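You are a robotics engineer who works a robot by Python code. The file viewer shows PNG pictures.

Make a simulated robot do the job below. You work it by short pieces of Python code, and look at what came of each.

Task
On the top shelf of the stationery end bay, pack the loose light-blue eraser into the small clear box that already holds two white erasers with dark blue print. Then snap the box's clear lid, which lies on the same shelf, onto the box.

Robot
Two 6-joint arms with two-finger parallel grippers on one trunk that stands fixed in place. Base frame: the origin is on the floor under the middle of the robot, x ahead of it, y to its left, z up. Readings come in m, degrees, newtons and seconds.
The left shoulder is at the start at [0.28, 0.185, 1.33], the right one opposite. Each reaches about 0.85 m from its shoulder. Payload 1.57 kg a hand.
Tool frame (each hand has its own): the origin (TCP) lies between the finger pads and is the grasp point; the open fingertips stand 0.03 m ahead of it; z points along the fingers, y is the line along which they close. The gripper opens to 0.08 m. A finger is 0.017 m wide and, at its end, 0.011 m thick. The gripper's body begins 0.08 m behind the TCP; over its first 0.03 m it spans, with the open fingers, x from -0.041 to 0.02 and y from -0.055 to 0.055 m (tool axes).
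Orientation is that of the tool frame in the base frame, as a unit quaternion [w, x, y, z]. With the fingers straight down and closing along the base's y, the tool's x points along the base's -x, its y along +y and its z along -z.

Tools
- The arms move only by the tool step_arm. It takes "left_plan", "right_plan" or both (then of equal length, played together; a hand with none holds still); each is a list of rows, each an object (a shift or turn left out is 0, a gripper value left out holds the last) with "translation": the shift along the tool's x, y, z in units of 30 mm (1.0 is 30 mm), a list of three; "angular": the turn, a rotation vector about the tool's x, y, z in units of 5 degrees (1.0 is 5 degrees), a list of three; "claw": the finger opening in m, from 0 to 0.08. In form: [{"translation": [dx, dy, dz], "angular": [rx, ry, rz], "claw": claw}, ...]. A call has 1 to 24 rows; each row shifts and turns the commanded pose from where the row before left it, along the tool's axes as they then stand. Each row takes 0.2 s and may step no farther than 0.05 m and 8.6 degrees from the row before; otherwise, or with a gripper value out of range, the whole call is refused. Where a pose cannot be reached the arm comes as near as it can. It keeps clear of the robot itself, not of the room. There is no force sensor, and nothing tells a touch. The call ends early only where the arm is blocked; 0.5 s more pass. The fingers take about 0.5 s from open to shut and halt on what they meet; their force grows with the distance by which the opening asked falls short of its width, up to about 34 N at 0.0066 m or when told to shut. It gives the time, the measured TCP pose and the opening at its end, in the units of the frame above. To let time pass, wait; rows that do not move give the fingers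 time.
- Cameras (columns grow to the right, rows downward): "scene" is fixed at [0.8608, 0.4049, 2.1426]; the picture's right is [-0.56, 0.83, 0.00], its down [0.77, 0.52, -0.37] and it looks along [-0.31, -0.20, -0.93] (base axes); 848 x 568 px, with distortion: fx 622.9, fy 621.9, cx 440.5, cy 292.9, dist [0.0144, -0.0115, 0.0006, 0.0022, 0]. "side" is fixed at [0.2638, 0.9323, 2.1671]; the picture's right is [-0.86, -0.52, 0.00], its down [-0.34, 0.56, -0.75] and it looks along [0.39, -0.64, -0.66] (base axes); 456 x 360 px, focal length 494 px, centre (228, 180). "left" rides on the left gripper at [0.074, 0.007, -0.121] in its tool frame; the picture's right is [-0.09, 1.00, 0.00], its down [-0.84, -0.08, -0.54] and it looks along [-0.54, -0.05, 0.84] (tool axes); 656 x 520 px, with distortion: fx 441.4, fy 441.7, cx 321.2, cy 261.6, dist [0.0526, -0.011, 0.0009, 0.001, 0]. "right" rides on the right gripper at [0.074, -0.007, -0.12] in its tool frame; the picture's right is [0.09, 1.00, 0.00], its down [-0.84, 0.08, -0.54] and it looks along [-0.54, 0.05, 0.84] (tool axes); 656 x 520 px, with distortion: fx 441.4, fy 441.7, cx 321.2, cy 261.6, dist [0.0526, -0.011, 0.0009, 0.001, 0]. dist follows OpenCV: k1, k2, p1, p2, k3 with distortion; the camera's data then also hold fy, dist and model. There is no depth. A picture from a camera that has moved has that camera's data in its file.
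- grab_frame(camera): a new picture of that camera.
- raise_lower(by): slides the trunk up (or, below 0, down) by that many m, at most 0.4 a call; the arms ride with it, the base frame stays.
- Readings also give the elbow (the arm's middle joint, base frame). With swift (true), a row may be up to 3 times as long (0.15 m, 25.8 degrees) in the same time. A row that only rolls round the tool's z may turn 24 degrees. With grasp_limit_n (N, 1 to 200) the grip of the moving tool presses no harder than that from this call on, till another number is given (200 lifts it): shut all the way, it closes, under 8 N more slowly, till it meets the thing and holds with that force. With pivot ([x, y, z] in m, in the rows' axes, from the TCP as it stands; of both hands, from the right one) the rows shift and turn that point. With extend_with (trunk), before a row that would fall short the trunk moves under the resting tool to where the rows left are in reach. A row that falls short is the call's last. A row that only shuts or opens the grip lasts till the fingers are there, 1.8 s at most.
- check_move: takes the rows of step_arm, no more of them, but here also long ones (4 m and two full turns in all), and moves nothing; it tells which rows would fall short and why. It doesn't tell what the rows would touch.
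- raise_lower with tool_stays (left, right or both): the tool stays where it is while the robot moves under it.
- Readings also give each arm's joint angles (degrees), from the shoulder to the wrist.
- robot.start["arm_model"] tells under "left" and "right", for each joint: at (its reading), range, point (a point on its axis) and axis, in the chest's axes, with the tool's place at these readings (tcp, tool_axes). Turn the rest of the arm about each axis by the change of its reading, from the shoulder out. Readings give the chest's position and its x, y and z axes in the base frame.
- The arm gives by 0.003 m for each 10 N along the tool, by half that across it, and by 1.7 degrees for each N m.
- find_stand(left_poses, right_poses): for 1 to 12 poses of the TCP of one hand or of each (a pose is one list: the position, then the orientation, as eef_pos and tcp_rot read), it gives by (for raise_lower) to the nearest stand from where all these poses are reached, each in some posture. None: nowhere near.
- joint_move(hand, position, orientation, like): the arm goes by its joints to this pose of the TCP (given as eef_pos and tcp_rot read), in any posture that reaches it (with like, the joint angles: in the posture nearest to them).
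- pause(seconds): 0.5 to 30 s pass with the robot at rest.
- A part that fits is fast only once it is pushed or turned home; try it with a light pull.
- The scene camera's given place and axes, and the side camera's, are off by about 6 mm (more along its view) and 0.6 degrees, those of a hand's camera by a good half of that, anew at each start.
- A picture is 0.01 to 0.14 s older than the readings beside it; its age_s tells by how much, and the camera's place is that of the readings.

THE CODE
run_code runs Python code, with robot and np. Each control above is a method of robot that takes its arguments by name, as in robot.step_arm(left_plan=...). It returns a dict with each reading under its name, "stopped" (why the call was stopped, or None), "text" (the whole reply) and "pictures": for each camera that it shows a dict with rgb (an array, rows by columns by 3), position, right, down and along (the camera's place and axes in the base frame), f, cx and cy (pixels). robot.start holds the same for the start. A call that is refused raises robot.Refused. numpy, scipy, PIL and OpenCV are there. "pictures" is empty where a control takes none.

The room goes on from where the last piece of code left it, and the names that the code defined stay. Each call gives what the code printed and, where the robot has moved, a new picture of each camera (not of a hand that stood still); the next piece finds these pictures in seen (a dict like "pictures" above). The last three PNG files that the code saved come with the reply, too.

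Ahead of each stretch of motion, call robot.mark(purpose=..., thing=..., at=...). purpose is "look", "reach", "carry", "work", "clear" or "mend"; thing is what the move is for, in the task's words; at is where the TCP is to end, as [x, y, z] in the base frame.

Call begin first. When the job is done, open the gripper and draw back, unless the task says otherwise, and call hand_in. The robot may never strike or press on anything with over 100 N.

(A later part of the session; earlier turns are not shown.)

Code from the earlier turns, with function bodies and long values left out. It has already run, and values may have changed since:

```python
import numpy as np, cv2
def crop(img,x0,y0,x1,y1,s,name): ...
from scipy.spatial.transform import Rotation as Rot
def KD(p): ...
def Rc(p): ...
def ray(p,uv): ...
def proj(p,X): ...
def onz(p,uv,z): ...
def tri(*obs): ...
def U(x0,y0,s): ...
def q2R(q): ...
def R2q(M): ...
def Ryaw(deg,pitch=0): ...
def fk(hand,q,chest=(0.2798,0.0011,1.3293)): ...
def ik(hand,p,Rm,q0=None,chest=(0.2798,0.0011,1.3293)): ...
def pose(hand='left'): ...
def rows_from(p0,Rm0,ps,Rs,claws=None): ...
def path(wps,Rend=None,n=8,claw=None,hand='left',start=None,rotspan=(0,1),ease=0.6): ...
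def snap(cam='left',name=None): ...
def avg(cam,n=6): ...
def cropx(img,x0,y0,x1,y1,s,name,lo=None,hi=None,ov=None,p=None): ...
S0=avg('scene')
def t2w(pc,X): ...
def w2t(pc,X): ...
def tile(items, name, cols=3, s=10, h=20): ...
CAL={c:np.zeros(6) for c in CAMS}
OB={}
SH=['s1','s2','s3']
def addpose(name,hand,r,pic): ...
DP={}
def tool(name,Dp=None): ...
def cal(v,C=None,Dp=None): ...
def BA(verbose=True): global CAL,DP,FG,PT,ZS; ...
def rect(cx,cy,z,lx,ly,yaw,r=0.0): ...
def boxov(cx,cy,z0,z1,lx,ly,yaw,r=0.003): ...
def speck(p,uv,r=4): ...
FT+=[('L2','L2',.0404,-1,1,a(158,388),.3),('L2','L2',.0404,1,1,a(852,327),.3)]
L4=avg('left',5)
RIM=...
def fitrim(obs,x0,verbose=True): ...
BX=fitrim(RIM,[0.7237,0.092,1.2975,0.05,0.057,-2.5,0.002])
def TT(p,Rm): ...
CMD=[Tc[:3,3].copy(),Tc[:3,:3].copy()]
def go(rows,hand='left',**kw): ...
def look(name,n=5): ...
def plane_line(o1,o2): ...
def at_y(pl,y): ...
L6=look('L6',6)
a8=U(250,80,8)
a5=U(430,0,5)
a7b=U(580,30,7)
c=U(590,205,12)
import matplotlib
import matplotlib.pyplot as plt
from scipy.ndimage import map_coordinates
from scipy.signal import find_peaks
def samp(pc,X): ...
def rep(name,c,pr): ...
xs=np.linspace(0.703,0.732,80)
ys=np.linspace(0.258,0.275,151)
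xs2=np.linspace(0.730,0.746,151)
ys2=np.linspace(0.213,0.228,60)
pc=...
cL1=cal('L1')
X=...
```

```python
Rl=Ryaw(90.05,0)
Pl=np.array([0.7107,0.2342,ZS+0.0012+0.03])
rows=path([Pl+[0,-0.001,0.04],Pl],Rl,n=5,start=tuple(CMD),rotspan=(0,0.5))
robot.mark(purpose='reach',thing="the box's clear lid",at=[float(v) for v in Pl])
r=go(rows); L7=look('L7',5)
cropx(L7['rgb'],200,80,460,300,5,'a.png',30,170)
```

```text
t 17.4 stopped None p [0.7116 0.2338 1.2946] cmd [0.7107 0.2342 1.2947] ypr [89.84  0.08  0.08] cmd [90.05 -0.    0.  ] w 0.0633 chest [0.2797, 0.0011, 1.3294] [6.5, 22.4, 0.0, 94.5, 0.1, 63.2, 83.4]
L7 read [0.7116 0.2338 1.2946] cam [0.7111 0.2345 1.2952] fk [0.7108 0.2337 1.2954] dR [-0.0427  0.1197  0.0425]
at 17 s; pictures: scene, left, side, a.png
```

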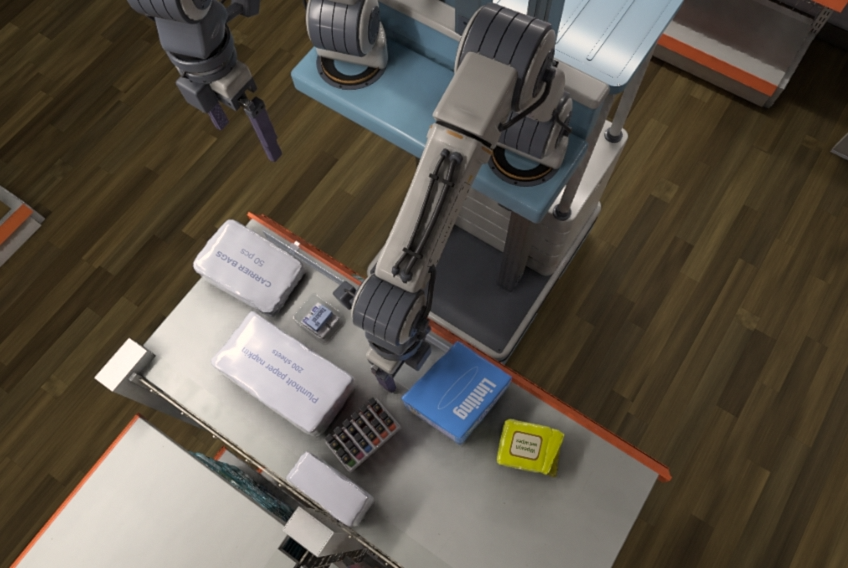

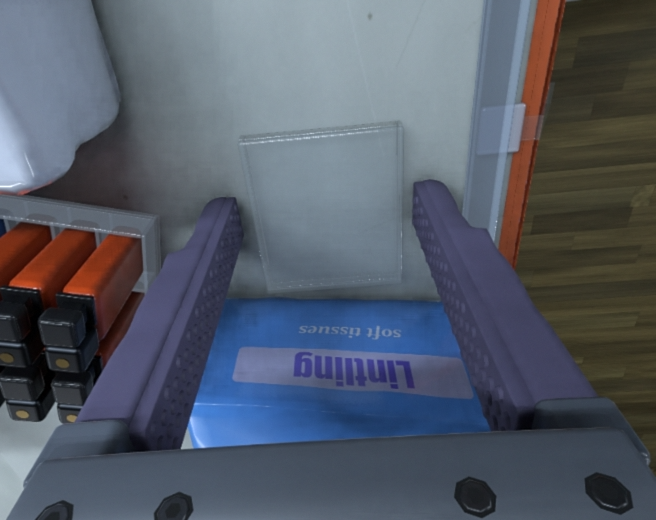

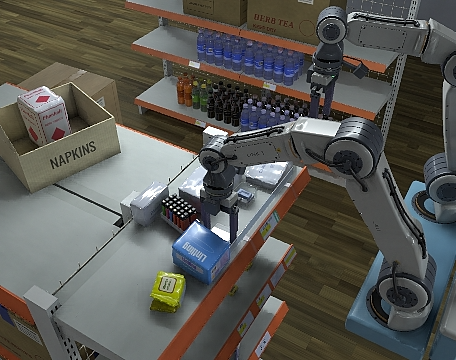

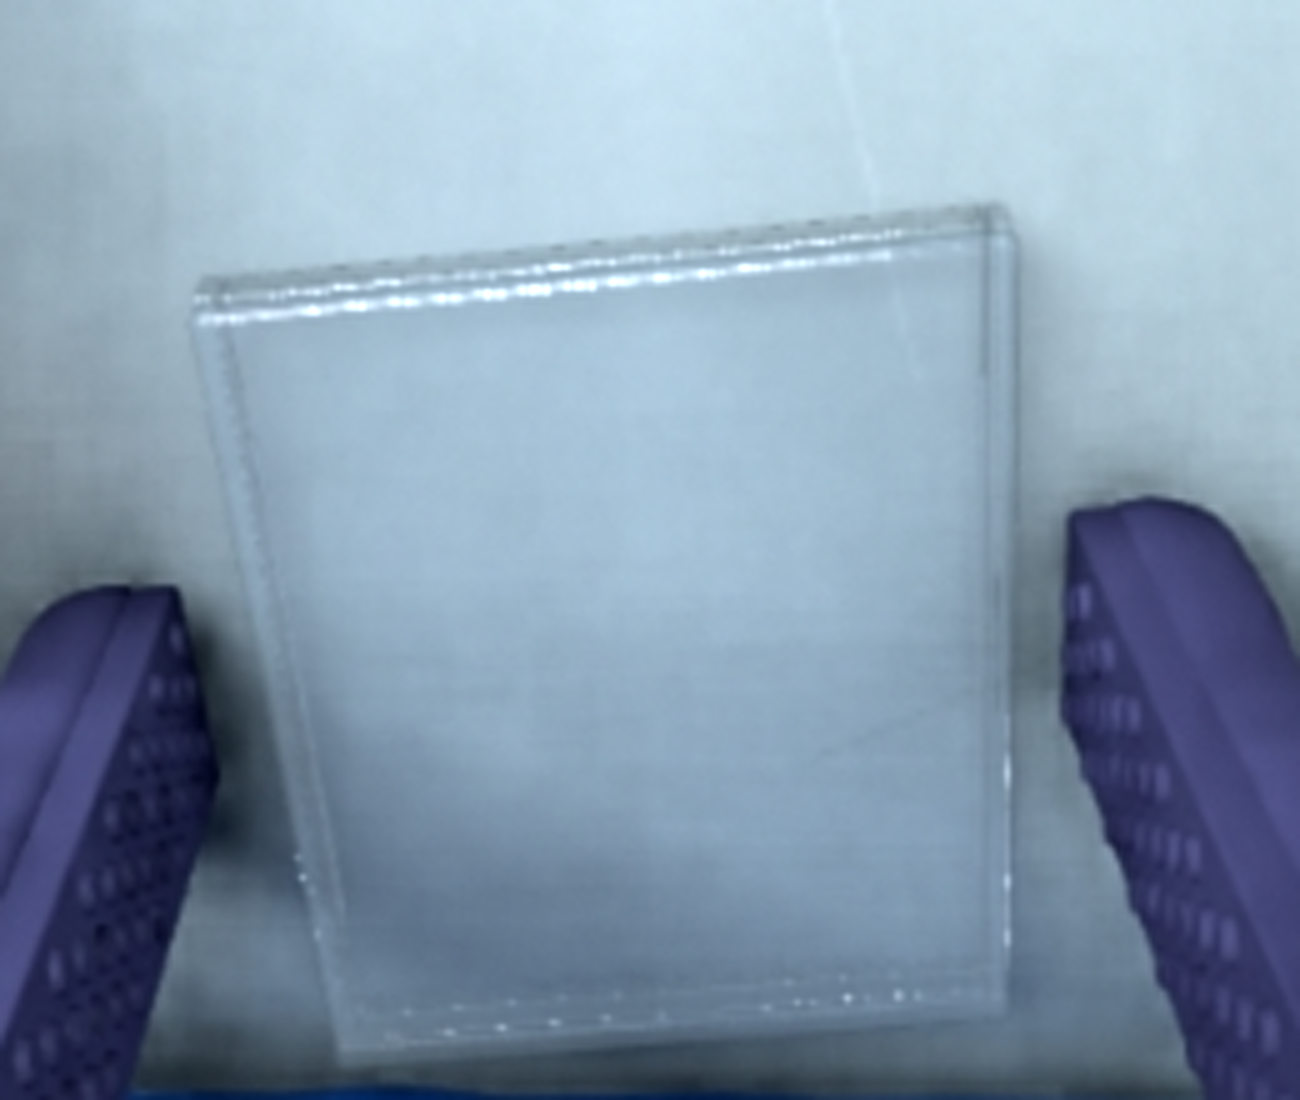

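```python
OB['s3']['L7']=speck(L7,(370,16))[0]
a=U(200,80,5)
OB['s6']={'L7':speck(L7,(126,198))[0],'L6':speck(L6,U(100,130,6)(460,123))[0],'L4':speck(L4,U(530,160,5)(180,163))[0]};SH.append('s6')
OB['l1']={'L7':a(188,318),'L6':a8(66,228),'L4':a5(635,628),'L5':a7b(247,1080)}
OB['l2']={'L7':a(1020,238),'L6':a8(975,133),'R0':c(630,216)}
OB['l3']={'L7':a(1007,1012),'L6':a8(1008,1073)}
OB['l4']={'L7':a(338,1066),'L6':a8(228,1142)}
FT+=[('L7','L7',.0633,-1,1,a(177,586),.3),('L7','L7',.0633,1,1,a(1068,511),.3)]
BA(False)
for k in('l1','l2','l3','l4','s6'):print(k,PT[k])
cL7=cal('L7');print(tool('L7')[0])
LZ=np.mean([PT[k][2] for k in('l1','l2','l3','l4')])
Cn=np.array([onz(cL7,OB[k]['L7'],LZ) for k in('l1','l2','l3','l4')]);Ct=w2t(cL7,Cn);print(Ct,Ct.mean(0),np.linalg.norm(Cn-np.roll(Cn,1,0),axis=1))
assert abs(Ct.mean(0)[0])<0.003 and Ct.mean(0)[2]<0.026
r=go([{'claw':0.0}],grasp_limit_n=22); L8=look('L8',5)
cropx(L8['rgb'],200,80,460,300,5,'a.png',30,170)
```

```text
finger [0.0081 0.0009 0.0301] shelf 1.2634611224146712 +- 0.0008747598714073365 cost 62.10490450597642
l1 [0.7377 0.205  1.2698]
l2 [0.6833 0.2045 1.2709]
l3 [0.6836 0.266  1.2706]
l4 [0.737  0.2646 1.2732]
s6 [0.7842 0.2232 1.2638]
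[0.7112 0.2341 1.2952]
[[ 0.0294 -0.0265  0.0241]
 [ 0.0297  0.0279  0.0242]
 [-0.0316  0.0275  0.0241]
 [-0.0321 -0.0263  0.0239]] [-0.0011  0.0006  0.0241] [0.0615 0.0543 0.0613 0.0539]
t 18.2 stopped None p [0.7117 0.2338 1.2945] cmd [0.7107 0.2342 1.2947] ypr [89.84 -0.08 -0.08] cmd [90.05 -0.    0.  ] w 0.0535 chest [0.2798, 0.0011, 1.3293] [6.5, 22.3, 0.0, 94.7, 0.0, 63.0, 83.4]
L8 read [0.7117 0.2338 1.2945] cam [0.7115 0.2348 1.2948] fk [0.7104 0.234  1.2951] dR [-0.1937  0.0289  0.1053]
at 18 s; pictures: scene, left, side, a.png
```

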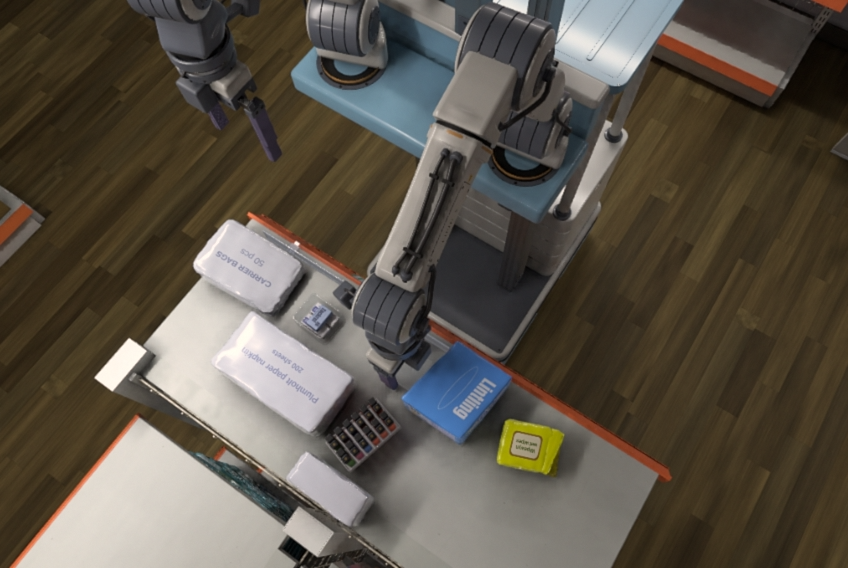

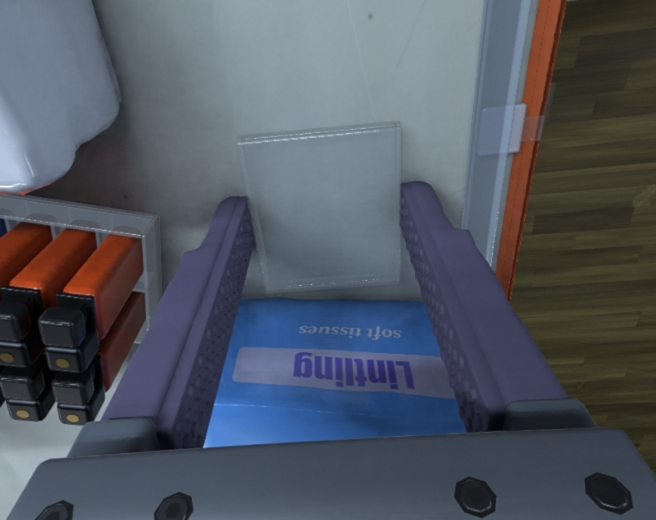

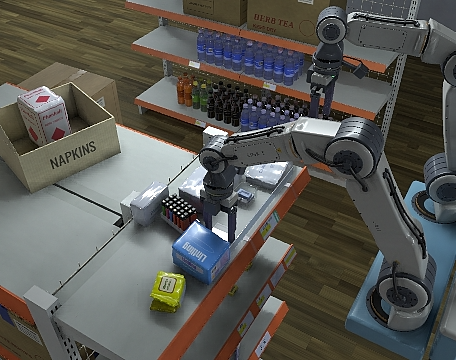

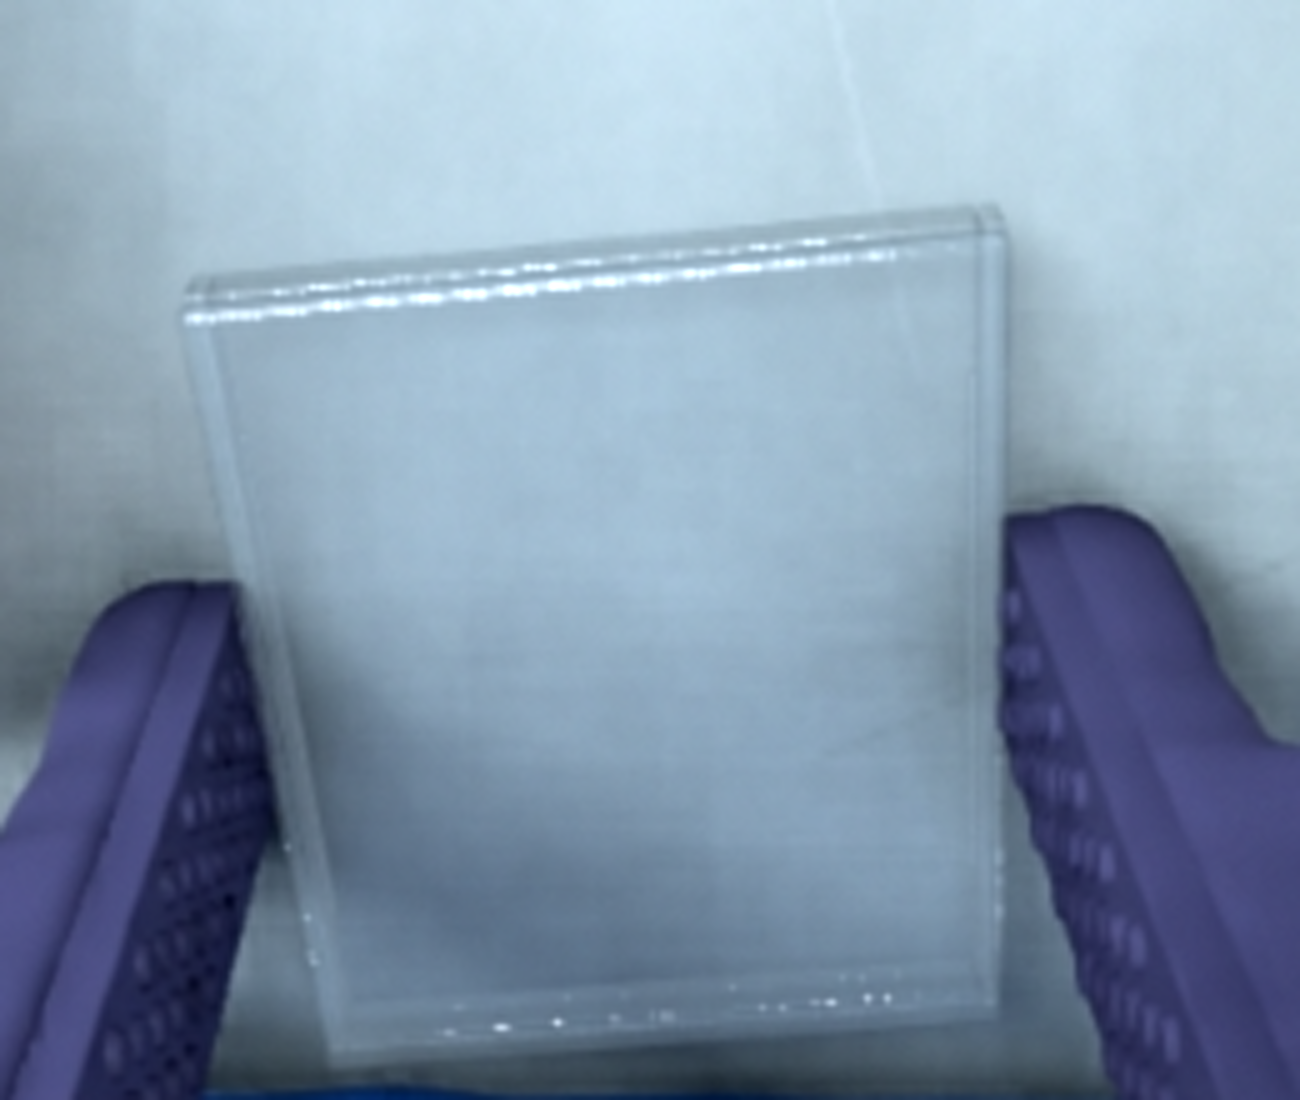

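```python
def resid(views):
    for v in views:
        pc=cal(v); print(v,DP.get(v,np.zeros(6))[:3]*1000,np.degrees(DP.get(v,np.zeros(6))[3:]),{k:tuple(float(t) for t in (proj(pc,PT[k])[0]-OB[k][v]).round(1)) for k in OB if v in OB[k] and k in PT})
resid(['L4','L5','L6','L7','R0'])
print(OB['s6'],OB['s3'])
tile([(L7['rgb'],OB['s6']['L7'],20,120),(L6['rgb'],OB['s6']['L6'],20,120),(L4['rgb'],OB['s6']['L4'],20,120),(L7['rgb'],(240,145),60,180),(L7['rgb'],(268,290),60,180),(L7['rgb'],(400,128),60,180)],'a.png')
```

```text
L4 [ 0.1762  0.2676 -0.5483] [-0.0289  0.0286 -0.0284] {'s3': (0.3, 0.2), 'w1': (-0.1, -0.1), 'w2': (-0.2, 0.1), 'b1': (0.1, -0.2), 'b2': (0.1, 0.0), 'b3': (0.0, -0.0), 'b4': (0.1, -0.0), 'w3': (0.1, 0.2), 'w4': (-0.1, 0.1), 'w5': (-0.0, 0.0), 's5': (0.0, 0.1), 's6': (-3.3, -1.9), 'l1': (0.4, 0.2)}
L5 [-0.1268 -0.2115 -0.4512] [-0.0115  0.0102 -0.0244] {'s3': (0.3, -0.1), 's5': (-0.0, -0.1), 'l1': (-0.5, 0.1)}
L6 [-0.6157 -0.0126  0.9859] [-0.0017  0.0044 -0.0037] {'s3': (0.3, -0.2), 's6': (-0.1, 0.3), 'l1': (-0.2, 0.3), 'l2': (0.5, -0.2), 'l3': (-0.1, 0.0), 'l4': (-0.2, -0.0)}
L7 [0.0634 0.111  0.1285] [ 0.004  -0.0184  0.0496] {'s3': (-0.1, -0.3), 's6': (-0.1, 0.5), 'l1': (0.4, -0.1), 'l2': (-0.4, 0.1), 'l3': (0.1, -0.0), 'l4': (0.2, 0.0)}
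R0 [-0.0628 -0.1471 -0.1116] [-0.0105  0.0118 -0.0032] {'s3': (-0.2, 0.1), 'w1': (0.3, -0.1), 'w2': (0.3, -0.2), 'b1': (-0.3, 0.4), 'b2': (-0.2, 0.1), 'w3': (-0.0, -0.5), 'l2': (0.1, 0.0)}
{'L7': (124.9601237799281, 196.77138562854512), 'L6': (176.2486806039256, 150.18545646544914), 'L4': (570.8792890486849, 196.6224006964641)} {'S0': (377.5, 334.0), 'R0': (595.4166666666666, 224.91666666666666), 'L4': (496.34978444174453, 27.732784709135622), 'L5': (545.9098815242636, 74.45477794825352), 'L6': (346.7077910224677, 19.499662834940832), 'L7': (369.4938558308626, 15.92373388077089)}
at 18 s; pictures: a.png
```

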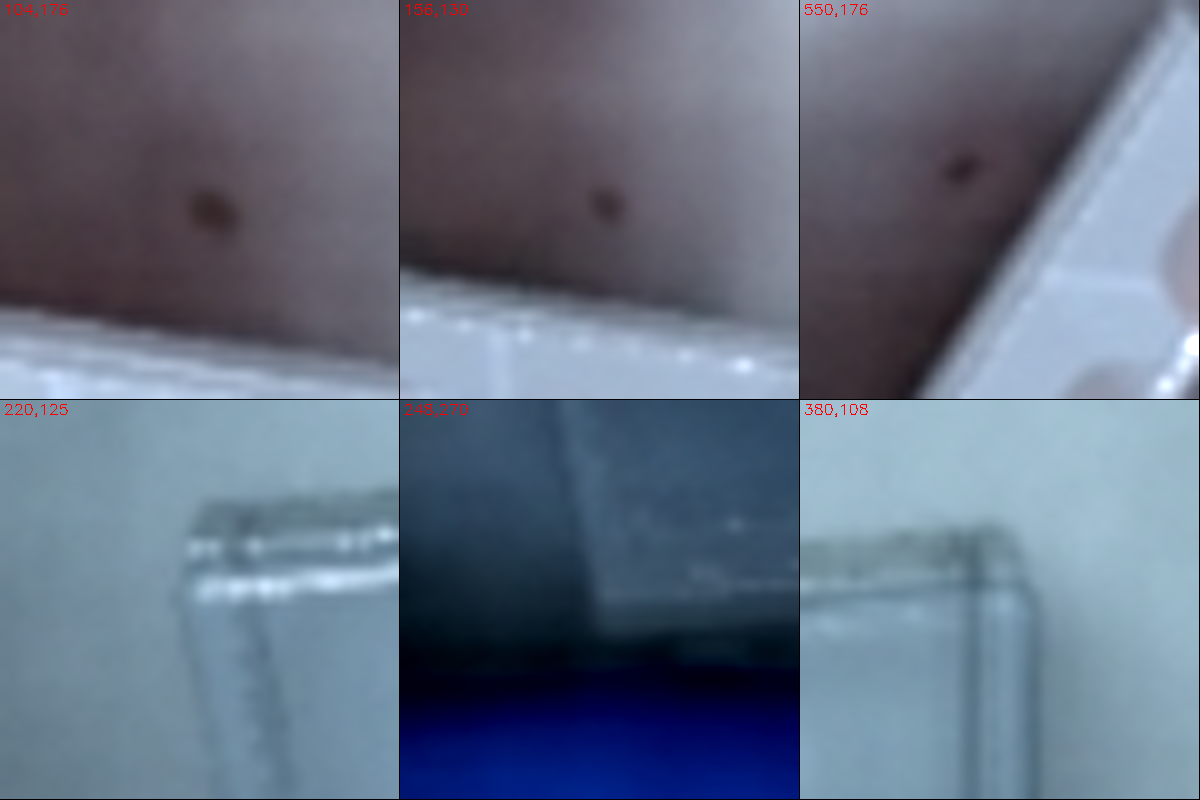

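```python
OB['s6']['L4']=(565.5,192.5)
OB['s3']['L8']=speck(L8,(370,16))[0];OB['s6']['L8']=speck(L8,(125,197),2)[0]
BA(False); resid(['L4','L5','L6','L7','L8'])
for k in('l1','l2','l3','l4'):print(k,PT[k])
print(CAL['left'][:3]*1000,np.degrees(CAL['left'][3:]))
cL8=cal('L8');print(tool('L8')[0])
a=U(200,80,5)
Cn=np.array([onz(cL8,a(*u),ZS+0.008) for u in [(179,316),(1009,239),(998,1015),(330,1066)]]);Ct=w2t(cL8,Cn);print(Ct,Ct.mean(0),np.linalg.norm(Cn-np.roll(Cn,1,0),axis=1))
BX=fitrim(RIM,BX)
cL4,cL5=cal('L4'),cal('L5')
print('napkin foot',onz(cL4,(400,197),ZS),onz(cL4,(240,216),ZS),onz(cL5,(430,257),ZS),onz(cL5,(210,283),ZS))
print('napkin top',tri((cL4,(330,279.5)),(cL5,(330,368))), onz(cL4,(330,279.5),1.323))
print('digit',tri((cL4,U(230,70,5)(597,1000)),(cL5,(364,360))))
```

```text
finger [0.008  0.0009 0.0301] shelf 1.2637075485352176 +- 0.0008425532546490174 cost 35.1234829168737
L4 [0.0036 0.2893 0.0869] [ 0.0161 -0.0104 -0.0093] {'s3': (0.0, 0.1), 'w1': (-0.1, -0.1), 'w2': (-0.0, -0.1), 'b1': (0.1, -0.2), 'b2': (0.1, -0.0), 'b3': (0.0, -0.0), 'b4': (0.1, -0.0), 'w3': (0.1, 0.2), 'w4': (-0.1, 0.1), 'w5': (-0.0, 0.0), 's5': (-0.1, 0.1), 's6': (0.2, 0.1), 'l1': (-0.2, -0.0)}
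L5 [-0.0797 -0.0002 -0.0408] [ 0.0032  0.0045 -0.0265] {'s3': (0.3, -0.2), 's5': (0.0, -0.1), 'l1': (-0.3, 0.3)}
L6 [-0.4984 -0.0882  0.2349] [-0.0036  0.0112 -0.0174] {'s3': (0.1, -0.1), 's6': (0.0, -0.1), 'l1': (-0.0, 0.3), 'l2': (0.5, -0.2), 'l3': (-0.2, 0.1), 'l4': (-0.3, -0.0)}
L7 [-0.0422  0.2172 -0.3374] [ 0.0013 -0.0041  0.0349] {'s3': (-0.3, -0.2), 's6': (-0.0, -0.0), 'l1': (0.4, 0.2), 'l2': (-0.3, 0.1), 'l3': (0.1, -0.0), 'l4': (0.2, 0.0)}
L8 [-0.0835 -0.0484 -0.2306] [ 0.0004  0.0045 -0.0006] {'s3': (-0.0, 0.0), 's6': (0.1, -0.1)}
l1 [0.7371 0.2045 1.2715]
l2 [0.6834 0.2043 1.2716]
l3 [0.6836 0.2657 1.2709]
l4 [0.7368 0.2643 1.2733]
[-1.7931 -0.7898  1.6183] [-0.2079  0.0851 -0.1139]
[0.7111 0.2341 1.2946]
[[ 0.03   -0.0268  0.0229]
 [ 0.03    0.0269  0.0229]
 [-0.0309  0.0266  0.0228]
 [-0.0312 -0.0267  0.0228]] [-0.0005  0.      0.0228] [0.0611 0.0536 0.0609 0.0533]
[ 0.7242  0.092   1.2977  0.0498  0.0577 -3.0673  0.0021] [-0.4  0.1 -0.2  0.1 -0.2 -0.2  0.3 -0.1 -0.1 -0.2 -0.6 -0.3  0.   0.2
  1.1  1.1  0.5  0.1  0.2 -0.5  0.4  0.2  0.5  0.   0.4  0.2]
napkin foot [0.7731 0.1327 1.2637] [0.7732 0.0411 1.2637] [0.7729 0.1367 1.2637] [0.7738 0.0279 1.2637]
napkin top (array([0.778 , 0.0887, 1.317 ]), [0.0024009515809515322, 0.002400951580951584]) [0.7724 0.0916 1.323 ]
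digit (array([0.7712, 0.1007, 1.3189]), [0.00016376451462177456, 0.00016376451462173566])
at 18 s; pictures: none, as the robot has not moved
```

```python
Rb=Ryaw(90-3.0,0)
Lt=np.array([-0.0005,0,0.0228])
hov=np.r_[BX[:2],1.2977+0.003+0.0125]-Rb@Lt; print(hov)
rows=path([[0.7115,0.228,1.322],[0.717,0.175,1.353],[0.7232,0.105,1.350],hov],Rb,n=9,start=tuple(CMD),rotspan=(0.2,0.9))
robot.mark(purpose='carry',thing="the box's clear lid",at=[float(hov[0]),float(hov[1]),1.3234])
r=go(rows); L9=look('L9',8); R2p=avg('right'); S3=avg('scene')
cropx(L9['rgb'],200,80,460,300,5,'a.png',30,190)
cropx(R2p['rgb'],465,215,580,320,9,'b.png',30,190)
cropx(S3['rgb'],280,280,360,355,12,'c.png',40,220)
```

```text
[0.7242 0.0915 1.336 ]
t 20.6 stopped None p [0.724  0.0909 1.3344] cmd [0.7242 0.0915 1.336 ] ypr [87.08  0.17  0.16] cmd [87.  0. -0.] w 0.0535 chest [0.2798, 0.0011, 1.3293] [-11.8, 24.0, 0.0, 83.8, 0.2, 72.3, 98.8]
L9 read [0.724  0.0909 1.3344] cam [0.7246 0.0913 1.3352] fk [0.7242 0.0914 1.3357] dR [ 0.0153  0.1145 -0.0428]
at 21 s; pictures: scene, left, side, a.png, b.png, c.png
```

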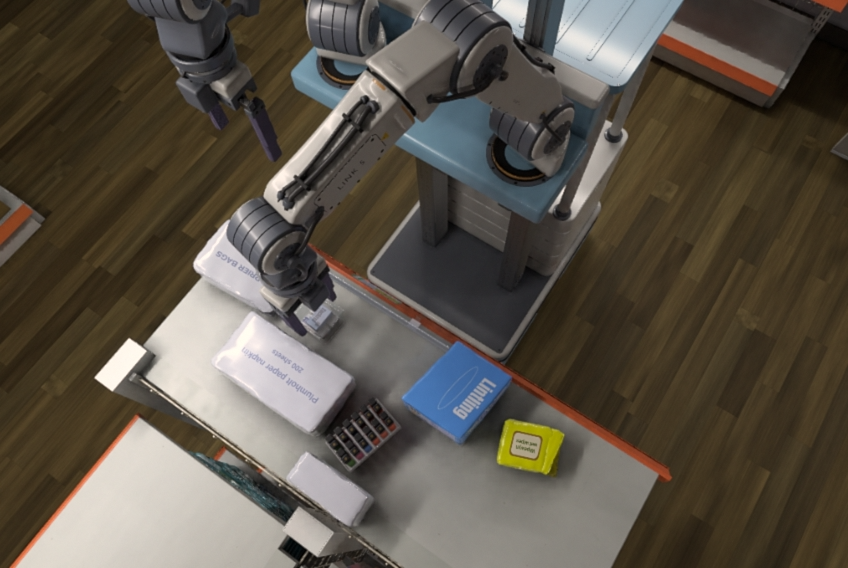

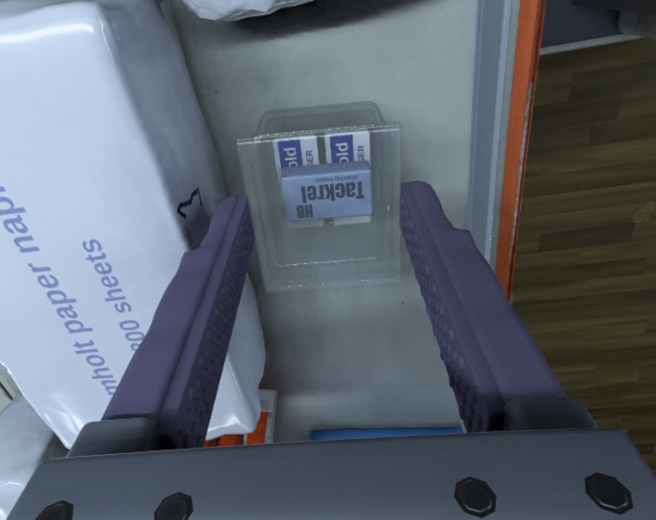

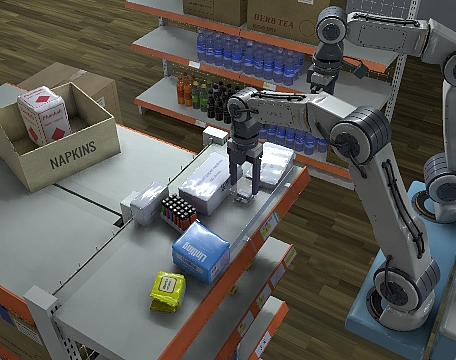

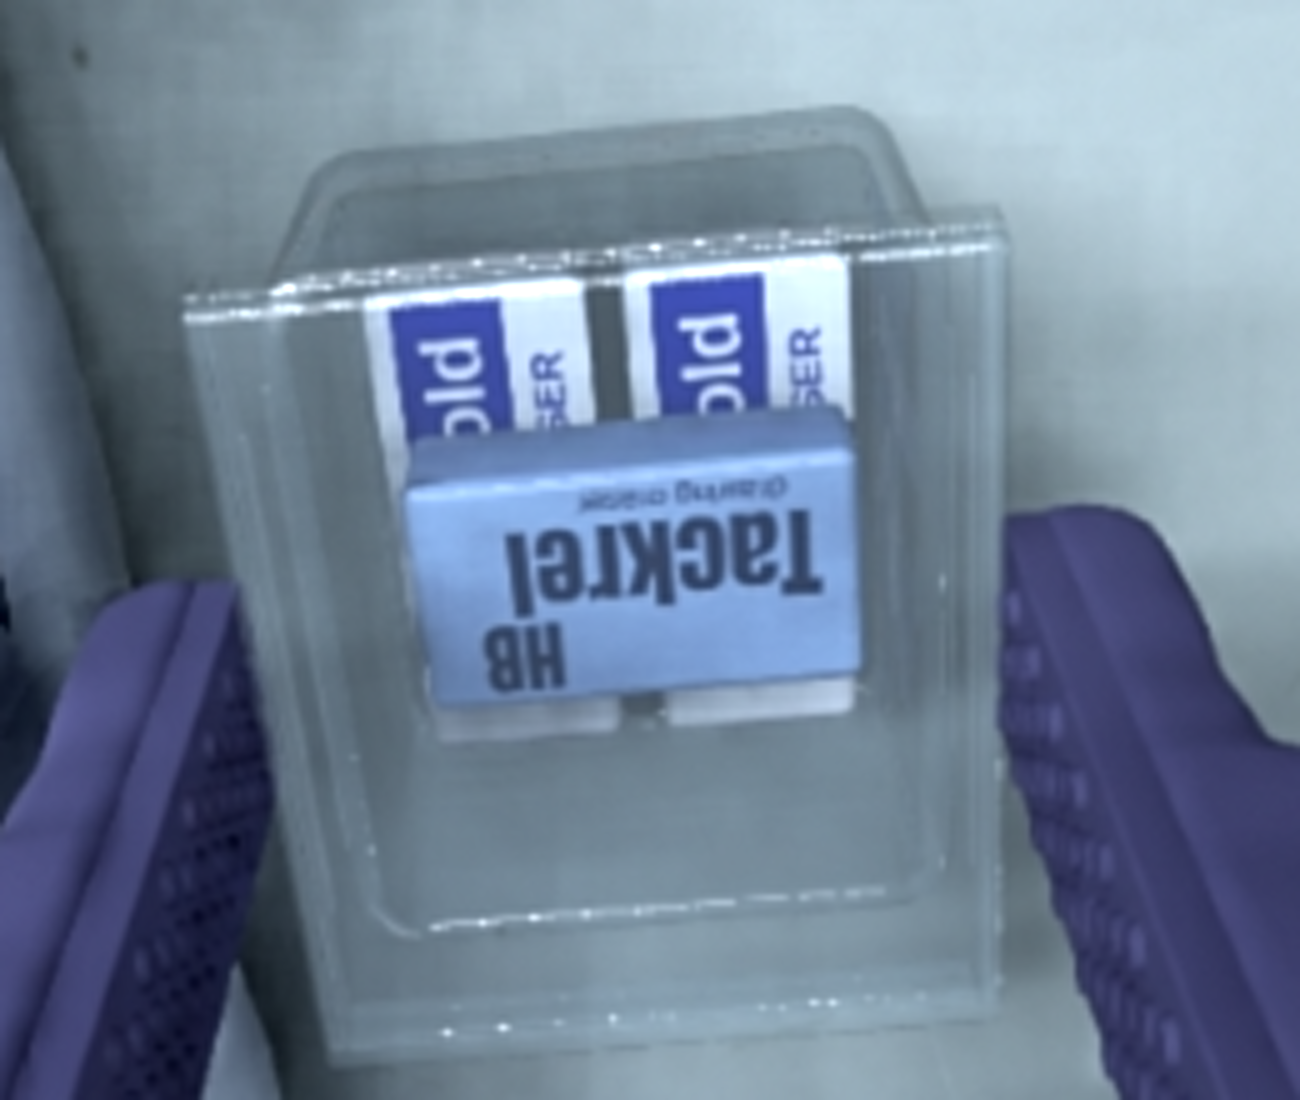

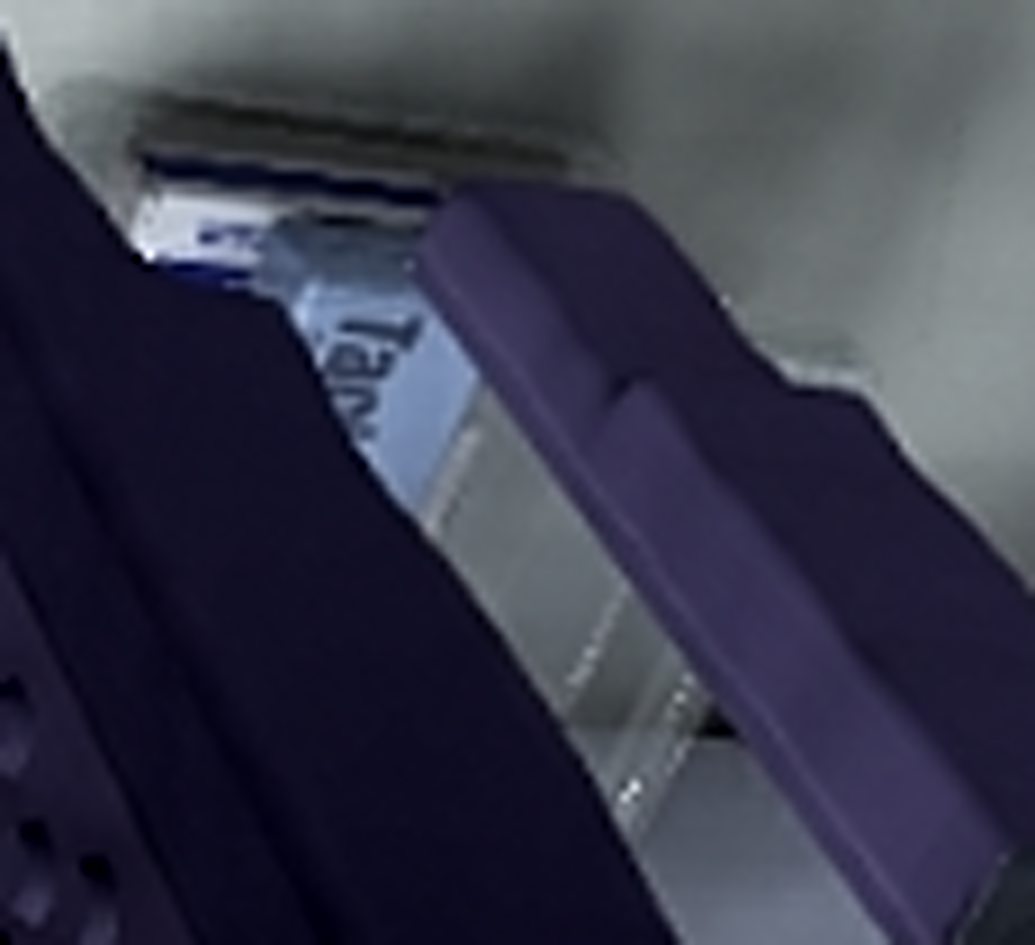

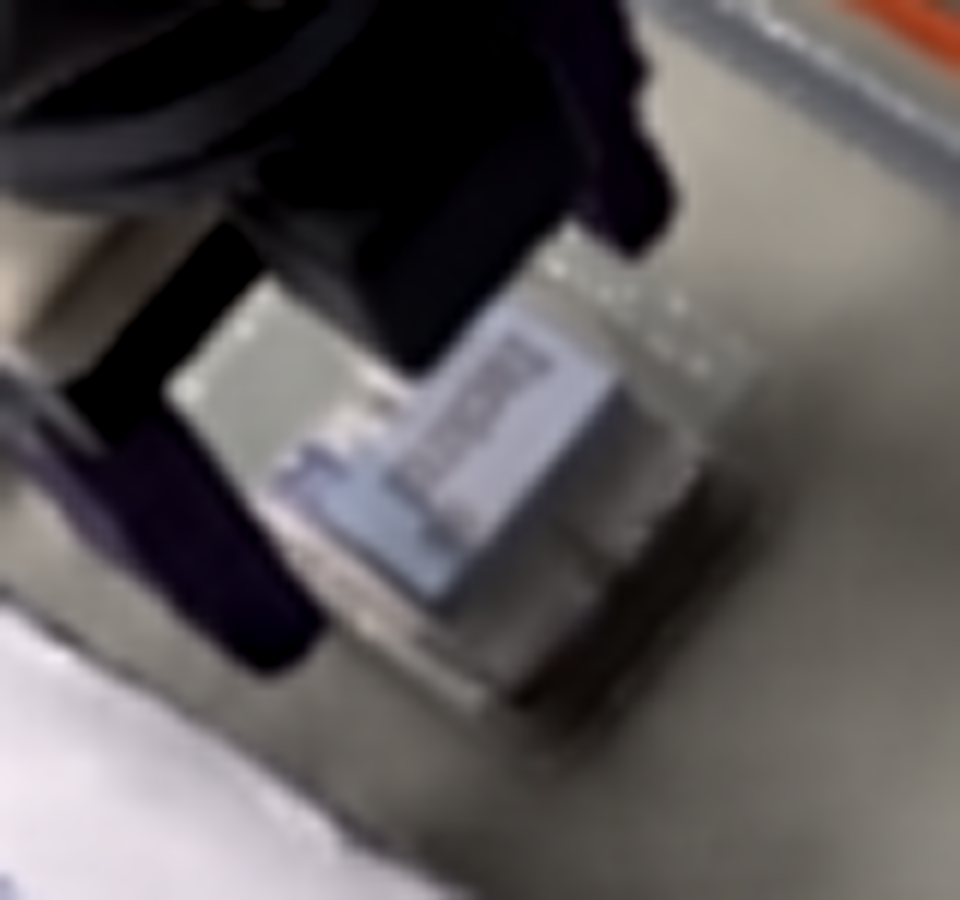

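```python
cL9=cal('L9');a=U(200,80,5)
for k in('s3','s5','b3','b4','w2','w1','w3','w4','w5'): print(k,proj(cL9,PT[k])[0], (proj(cL9,PT[k])[0]-[200,80]+0.5)*5)
for k in('s3','s5'):
    uv,m=speck(L9,proj(cL9,PT[k])[0],3);print(k,uv,m)
    if m>3: OB[k]['L9']=uv
OB['b3']['L9']=a(765,271);OB['b4']['L9']=a(649,283);OB['w1']['L9']=a(855,711);OB['w3']['L9']=a(620,729);OB['w4']['L9']=a(438,741);OB['w5']['L9']=a(364,298);OB['w2']['L9']=a(848,254)
OB['s7']={'L9':speck(L9,a(80,56))[0],'L4':speck(L4,U(230,65,7)(173,950),2)[0]};SH.append('s7')
BA(False);resid(['L4','L5','L9','R0']);print(tool('L9')[0],np.degrees(Rot.from_matrix(tool('L9')[1]@Ryaw(90).T).as_rotvec()))
BX=fitrim(RIM,BX)
cL9=cal('L9')
ov=[(rect(BX[0],BX[1],BX[2],BX[3],BX[4],BX[5],0.005),(255,0,0)),(rect(BX[0],BX[1],BX[2],BX[3]-2*BX[6],BX[4]-2*BX[6],BX[5],0.003),(255,255,0)),(rect(BX[0],BX[1],ZS,BX[3]-0.001,BX[4]-0.001,BX[5],0.005),(0,255,0))]
cropx(L9['rgb'],230,90,410,300,6,'a.png',60,170,ov,cL9)
cropx(L9['rgb'],230,90,410,300,6,'b.png',80,160)
```

```text
s3 [401.8373 302.7821] [1011.6867 1116.4103]
s5 [298.8724 265.1786] [496.8621 928.3929]
b3 [350.8796 134.2936] [756.8979 273.9679]
b4 [330.1507 137.3932] [653.2533 289.466 ]
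w2 [367.1334 130.0855] [838.1669 252.9276]
w1 [371.3824 222.3181] [859.4121 714.0907]
w3 [324.292  225.2742] [623.9598 728.871 ]
w4 [286.4593 228.6366] [434.7964 745.683 ]
w5 [272.8528 141.1288] [366.7641 308.144 ]
s3 (402.1985193402051, 302.735691369342) 14.15631103515625
s5 (300.080995587914, 266.33683526205914) 9.7069091796875
finger [0.008  0.0009 0.0301] shelf 1.2640732140426063 +- 0.0007829041125811168 cost 45.86736888449583
L4 [-0.1131  0.2198  0.122 ] [ 0.0312 -0.006  -0.0395] {'s3': (-0.0, 0.2), 'w1': (0.1, 0.1), 'w2': (-0.1, -0.2), 'b1': (0.1, -0.1), 'b2': (0.1, 0.0), 'b3': (-0.2, -0.2), 'b4': (0.1, 0.0), 'w3': (0.4, 0.5), 'w4': (-0.3, -0.2), 'w5': (-0.3, -0.1), 's5': (0.2, 0.0), 's6': (0.2, 0.1), 'l1': (-0.2, -0.0), 's7': (0.0, -0.1)}
L5 [-0.032   0.0651 -0.1129] [ 0.0012  0.002  -0.0223] {'s3': (0.2, -0.3), 's5': (0.2, -0.0), 'l1': (-0.4, 0.3)}
L9 [ 0.1905  0.0889 -0.1371] [-0.0072  0.0017  0.0219] {'s3': (0.1, 0.2), 'w1': (0.4, -0.0), 'w2': (-0.3, -0.0), 'b3': (-0.3, 0.2), 'b4': (0.2, -0.1), 'w3': (0.4, -0.3), 'w4': (-0.2, 0.2), 'w5': (-0.0, 0.2), 's5': (-0.1, -0.7), 's7': (-0.1, -0.0)}
R0 [ 0.0556 -0.1847 -0.1321] [-0.0049  0.0113 -0.0058] {'s3': (0.1, 0.2), 'w1': (-0.0, -0.1), 'w2': (0.5, -0.3), 'b1': (-0.3, 0.4), 'b2': (-0.2, 0.1), 'w3': (-0.1, -0.3), 'l2': (0.1, 0.0)}
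[0.7244 0.0913 1.3349] [-0.1569  0.2784 -2.9376]
[ 0.7242  0.0919  1.2977  0.05    0.0577 -3.1094  0.0021] [-0.4  0.1 -0.2  0.1 -0.2 -0.2  0.3 -0.1 -0.  -0.2 -0.5 -0.3 -0.   0.2
  1.1  1.   0.6  0.1  0.1 -0.5  0.3  0.1  0.4 -0.1  0.4  0.2]
at 21 s; pictures: a.png, b.png
```

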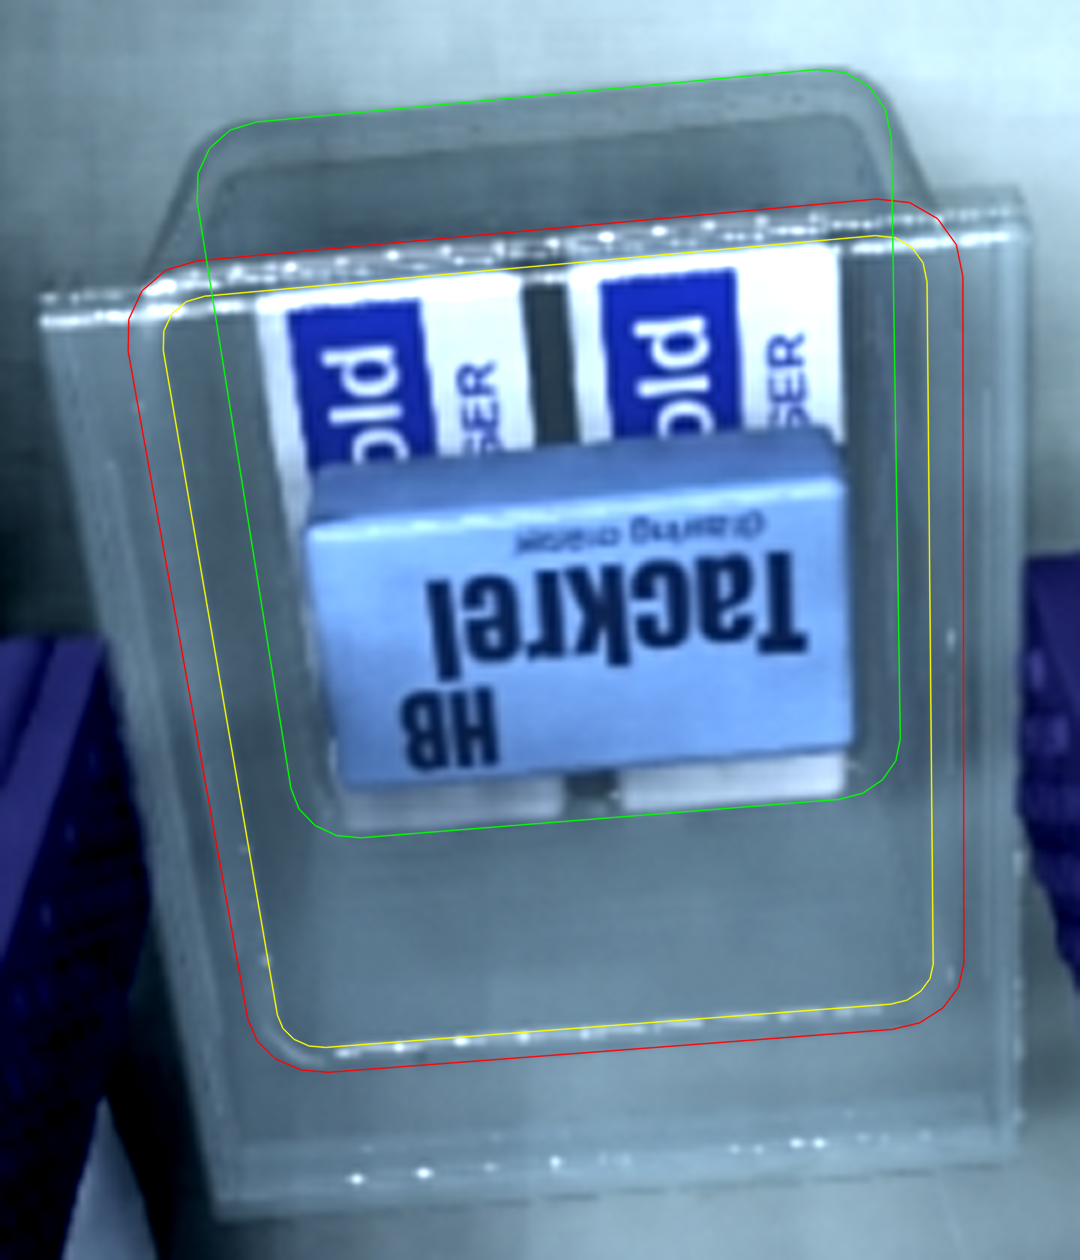

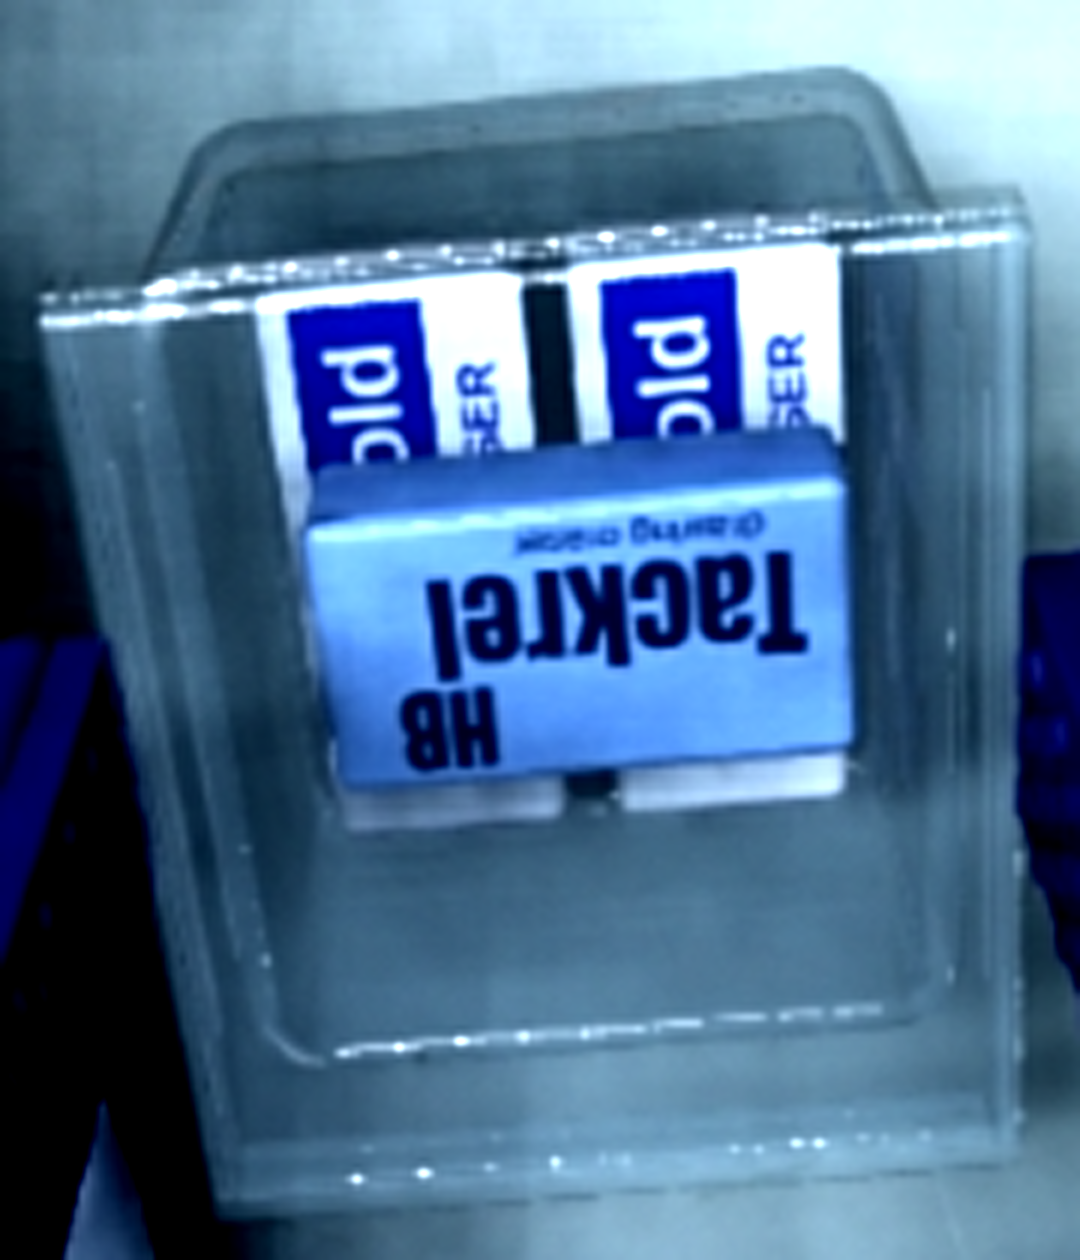

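```python
Rb=Ryaw(90-3.12,0)
tg=np.array([0.7242,0.0915,1.3262])
rows=path([tg],Rb,n=3,start=tuple(CMD))
r=go(rows); L10=look('L10',6)
for k in('s3','s5','s7'):
    uv,m=speck(L10,proj(cal('L10'),PT[k])[0],3);print(k,uv,m,proj(cal('L10'),PT[k])[0])
    if m>3 and k!='s5': OB[k]['L10']=uv
del OB['s5']['L9']
BA(False);print(tool('L10')[0],np.degrees(Rot.from_matrix(tool('L10')[1]@Ryaw(90).T).as_rotvec()))
def boxo(dz=0): return [(rect(BX[0],BX[1],BX[2]+dz,BX[3],BX[4],BX[5],0.005),(255,0,0)),(rect(BX[0],BX[1],ZS+dz,BX[3]-0.001,BX[4]-0.001,BX[5],0.005),(0,255,0))]
BX=fitrim(RIM,BX,False);print(BX)
cropx(L10['rgb'],230,90,410,300,6,'a.png',60,170,boxo(),cal('L10'))
cropx(L10['rgb'],230,90,410,300,6,'b.png',70,170)
```

```text
t 21.7 stopped None p [0.7228 0.0917 1.3255] cmd [0.7242 0.0915 1.3262] ypr [87.08  0.17  0.16] cmd [86.88  0.   -0.  ] w 0.0535 chest [0.2798, 0.0011, 1.3293] [-11.8, 24.2, 0.0, 85.5, 0.2, 70.4, 98.7]
L10 read [0.7228 0.0917 1.3255] cam [0.7221 0.0906 1.3261] fk [0.7232 0.0916 1.3256] dR [-0.0282  0.0436  0.0318]
s3 (403.43879581238195, 314.14105995795956) 12.049758911132812 [401.8904 314.3673]
s5 (296.85598589328185, 274.2104449519387) 6.759330749511719 [295.9557 276.3344]
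s7 (208.03780127821216, 96.12991065559666) 14.5089111328125 [206.9559  96.6787]
finger [0.0081 0.0009 0.0301] shelf 1.2639174042548007 +- 0.0007795567180543027 cost 44.349010164230705
[0.7232 0.0914 1.3256] [-0.1905  0.1975 -2.9004]
[ 0.7241  0.0919  1.2978  0.05    0.0577 -3.1125  0.0021]
at 22 s; pictures: scene, left, side, a.png, b.png
```

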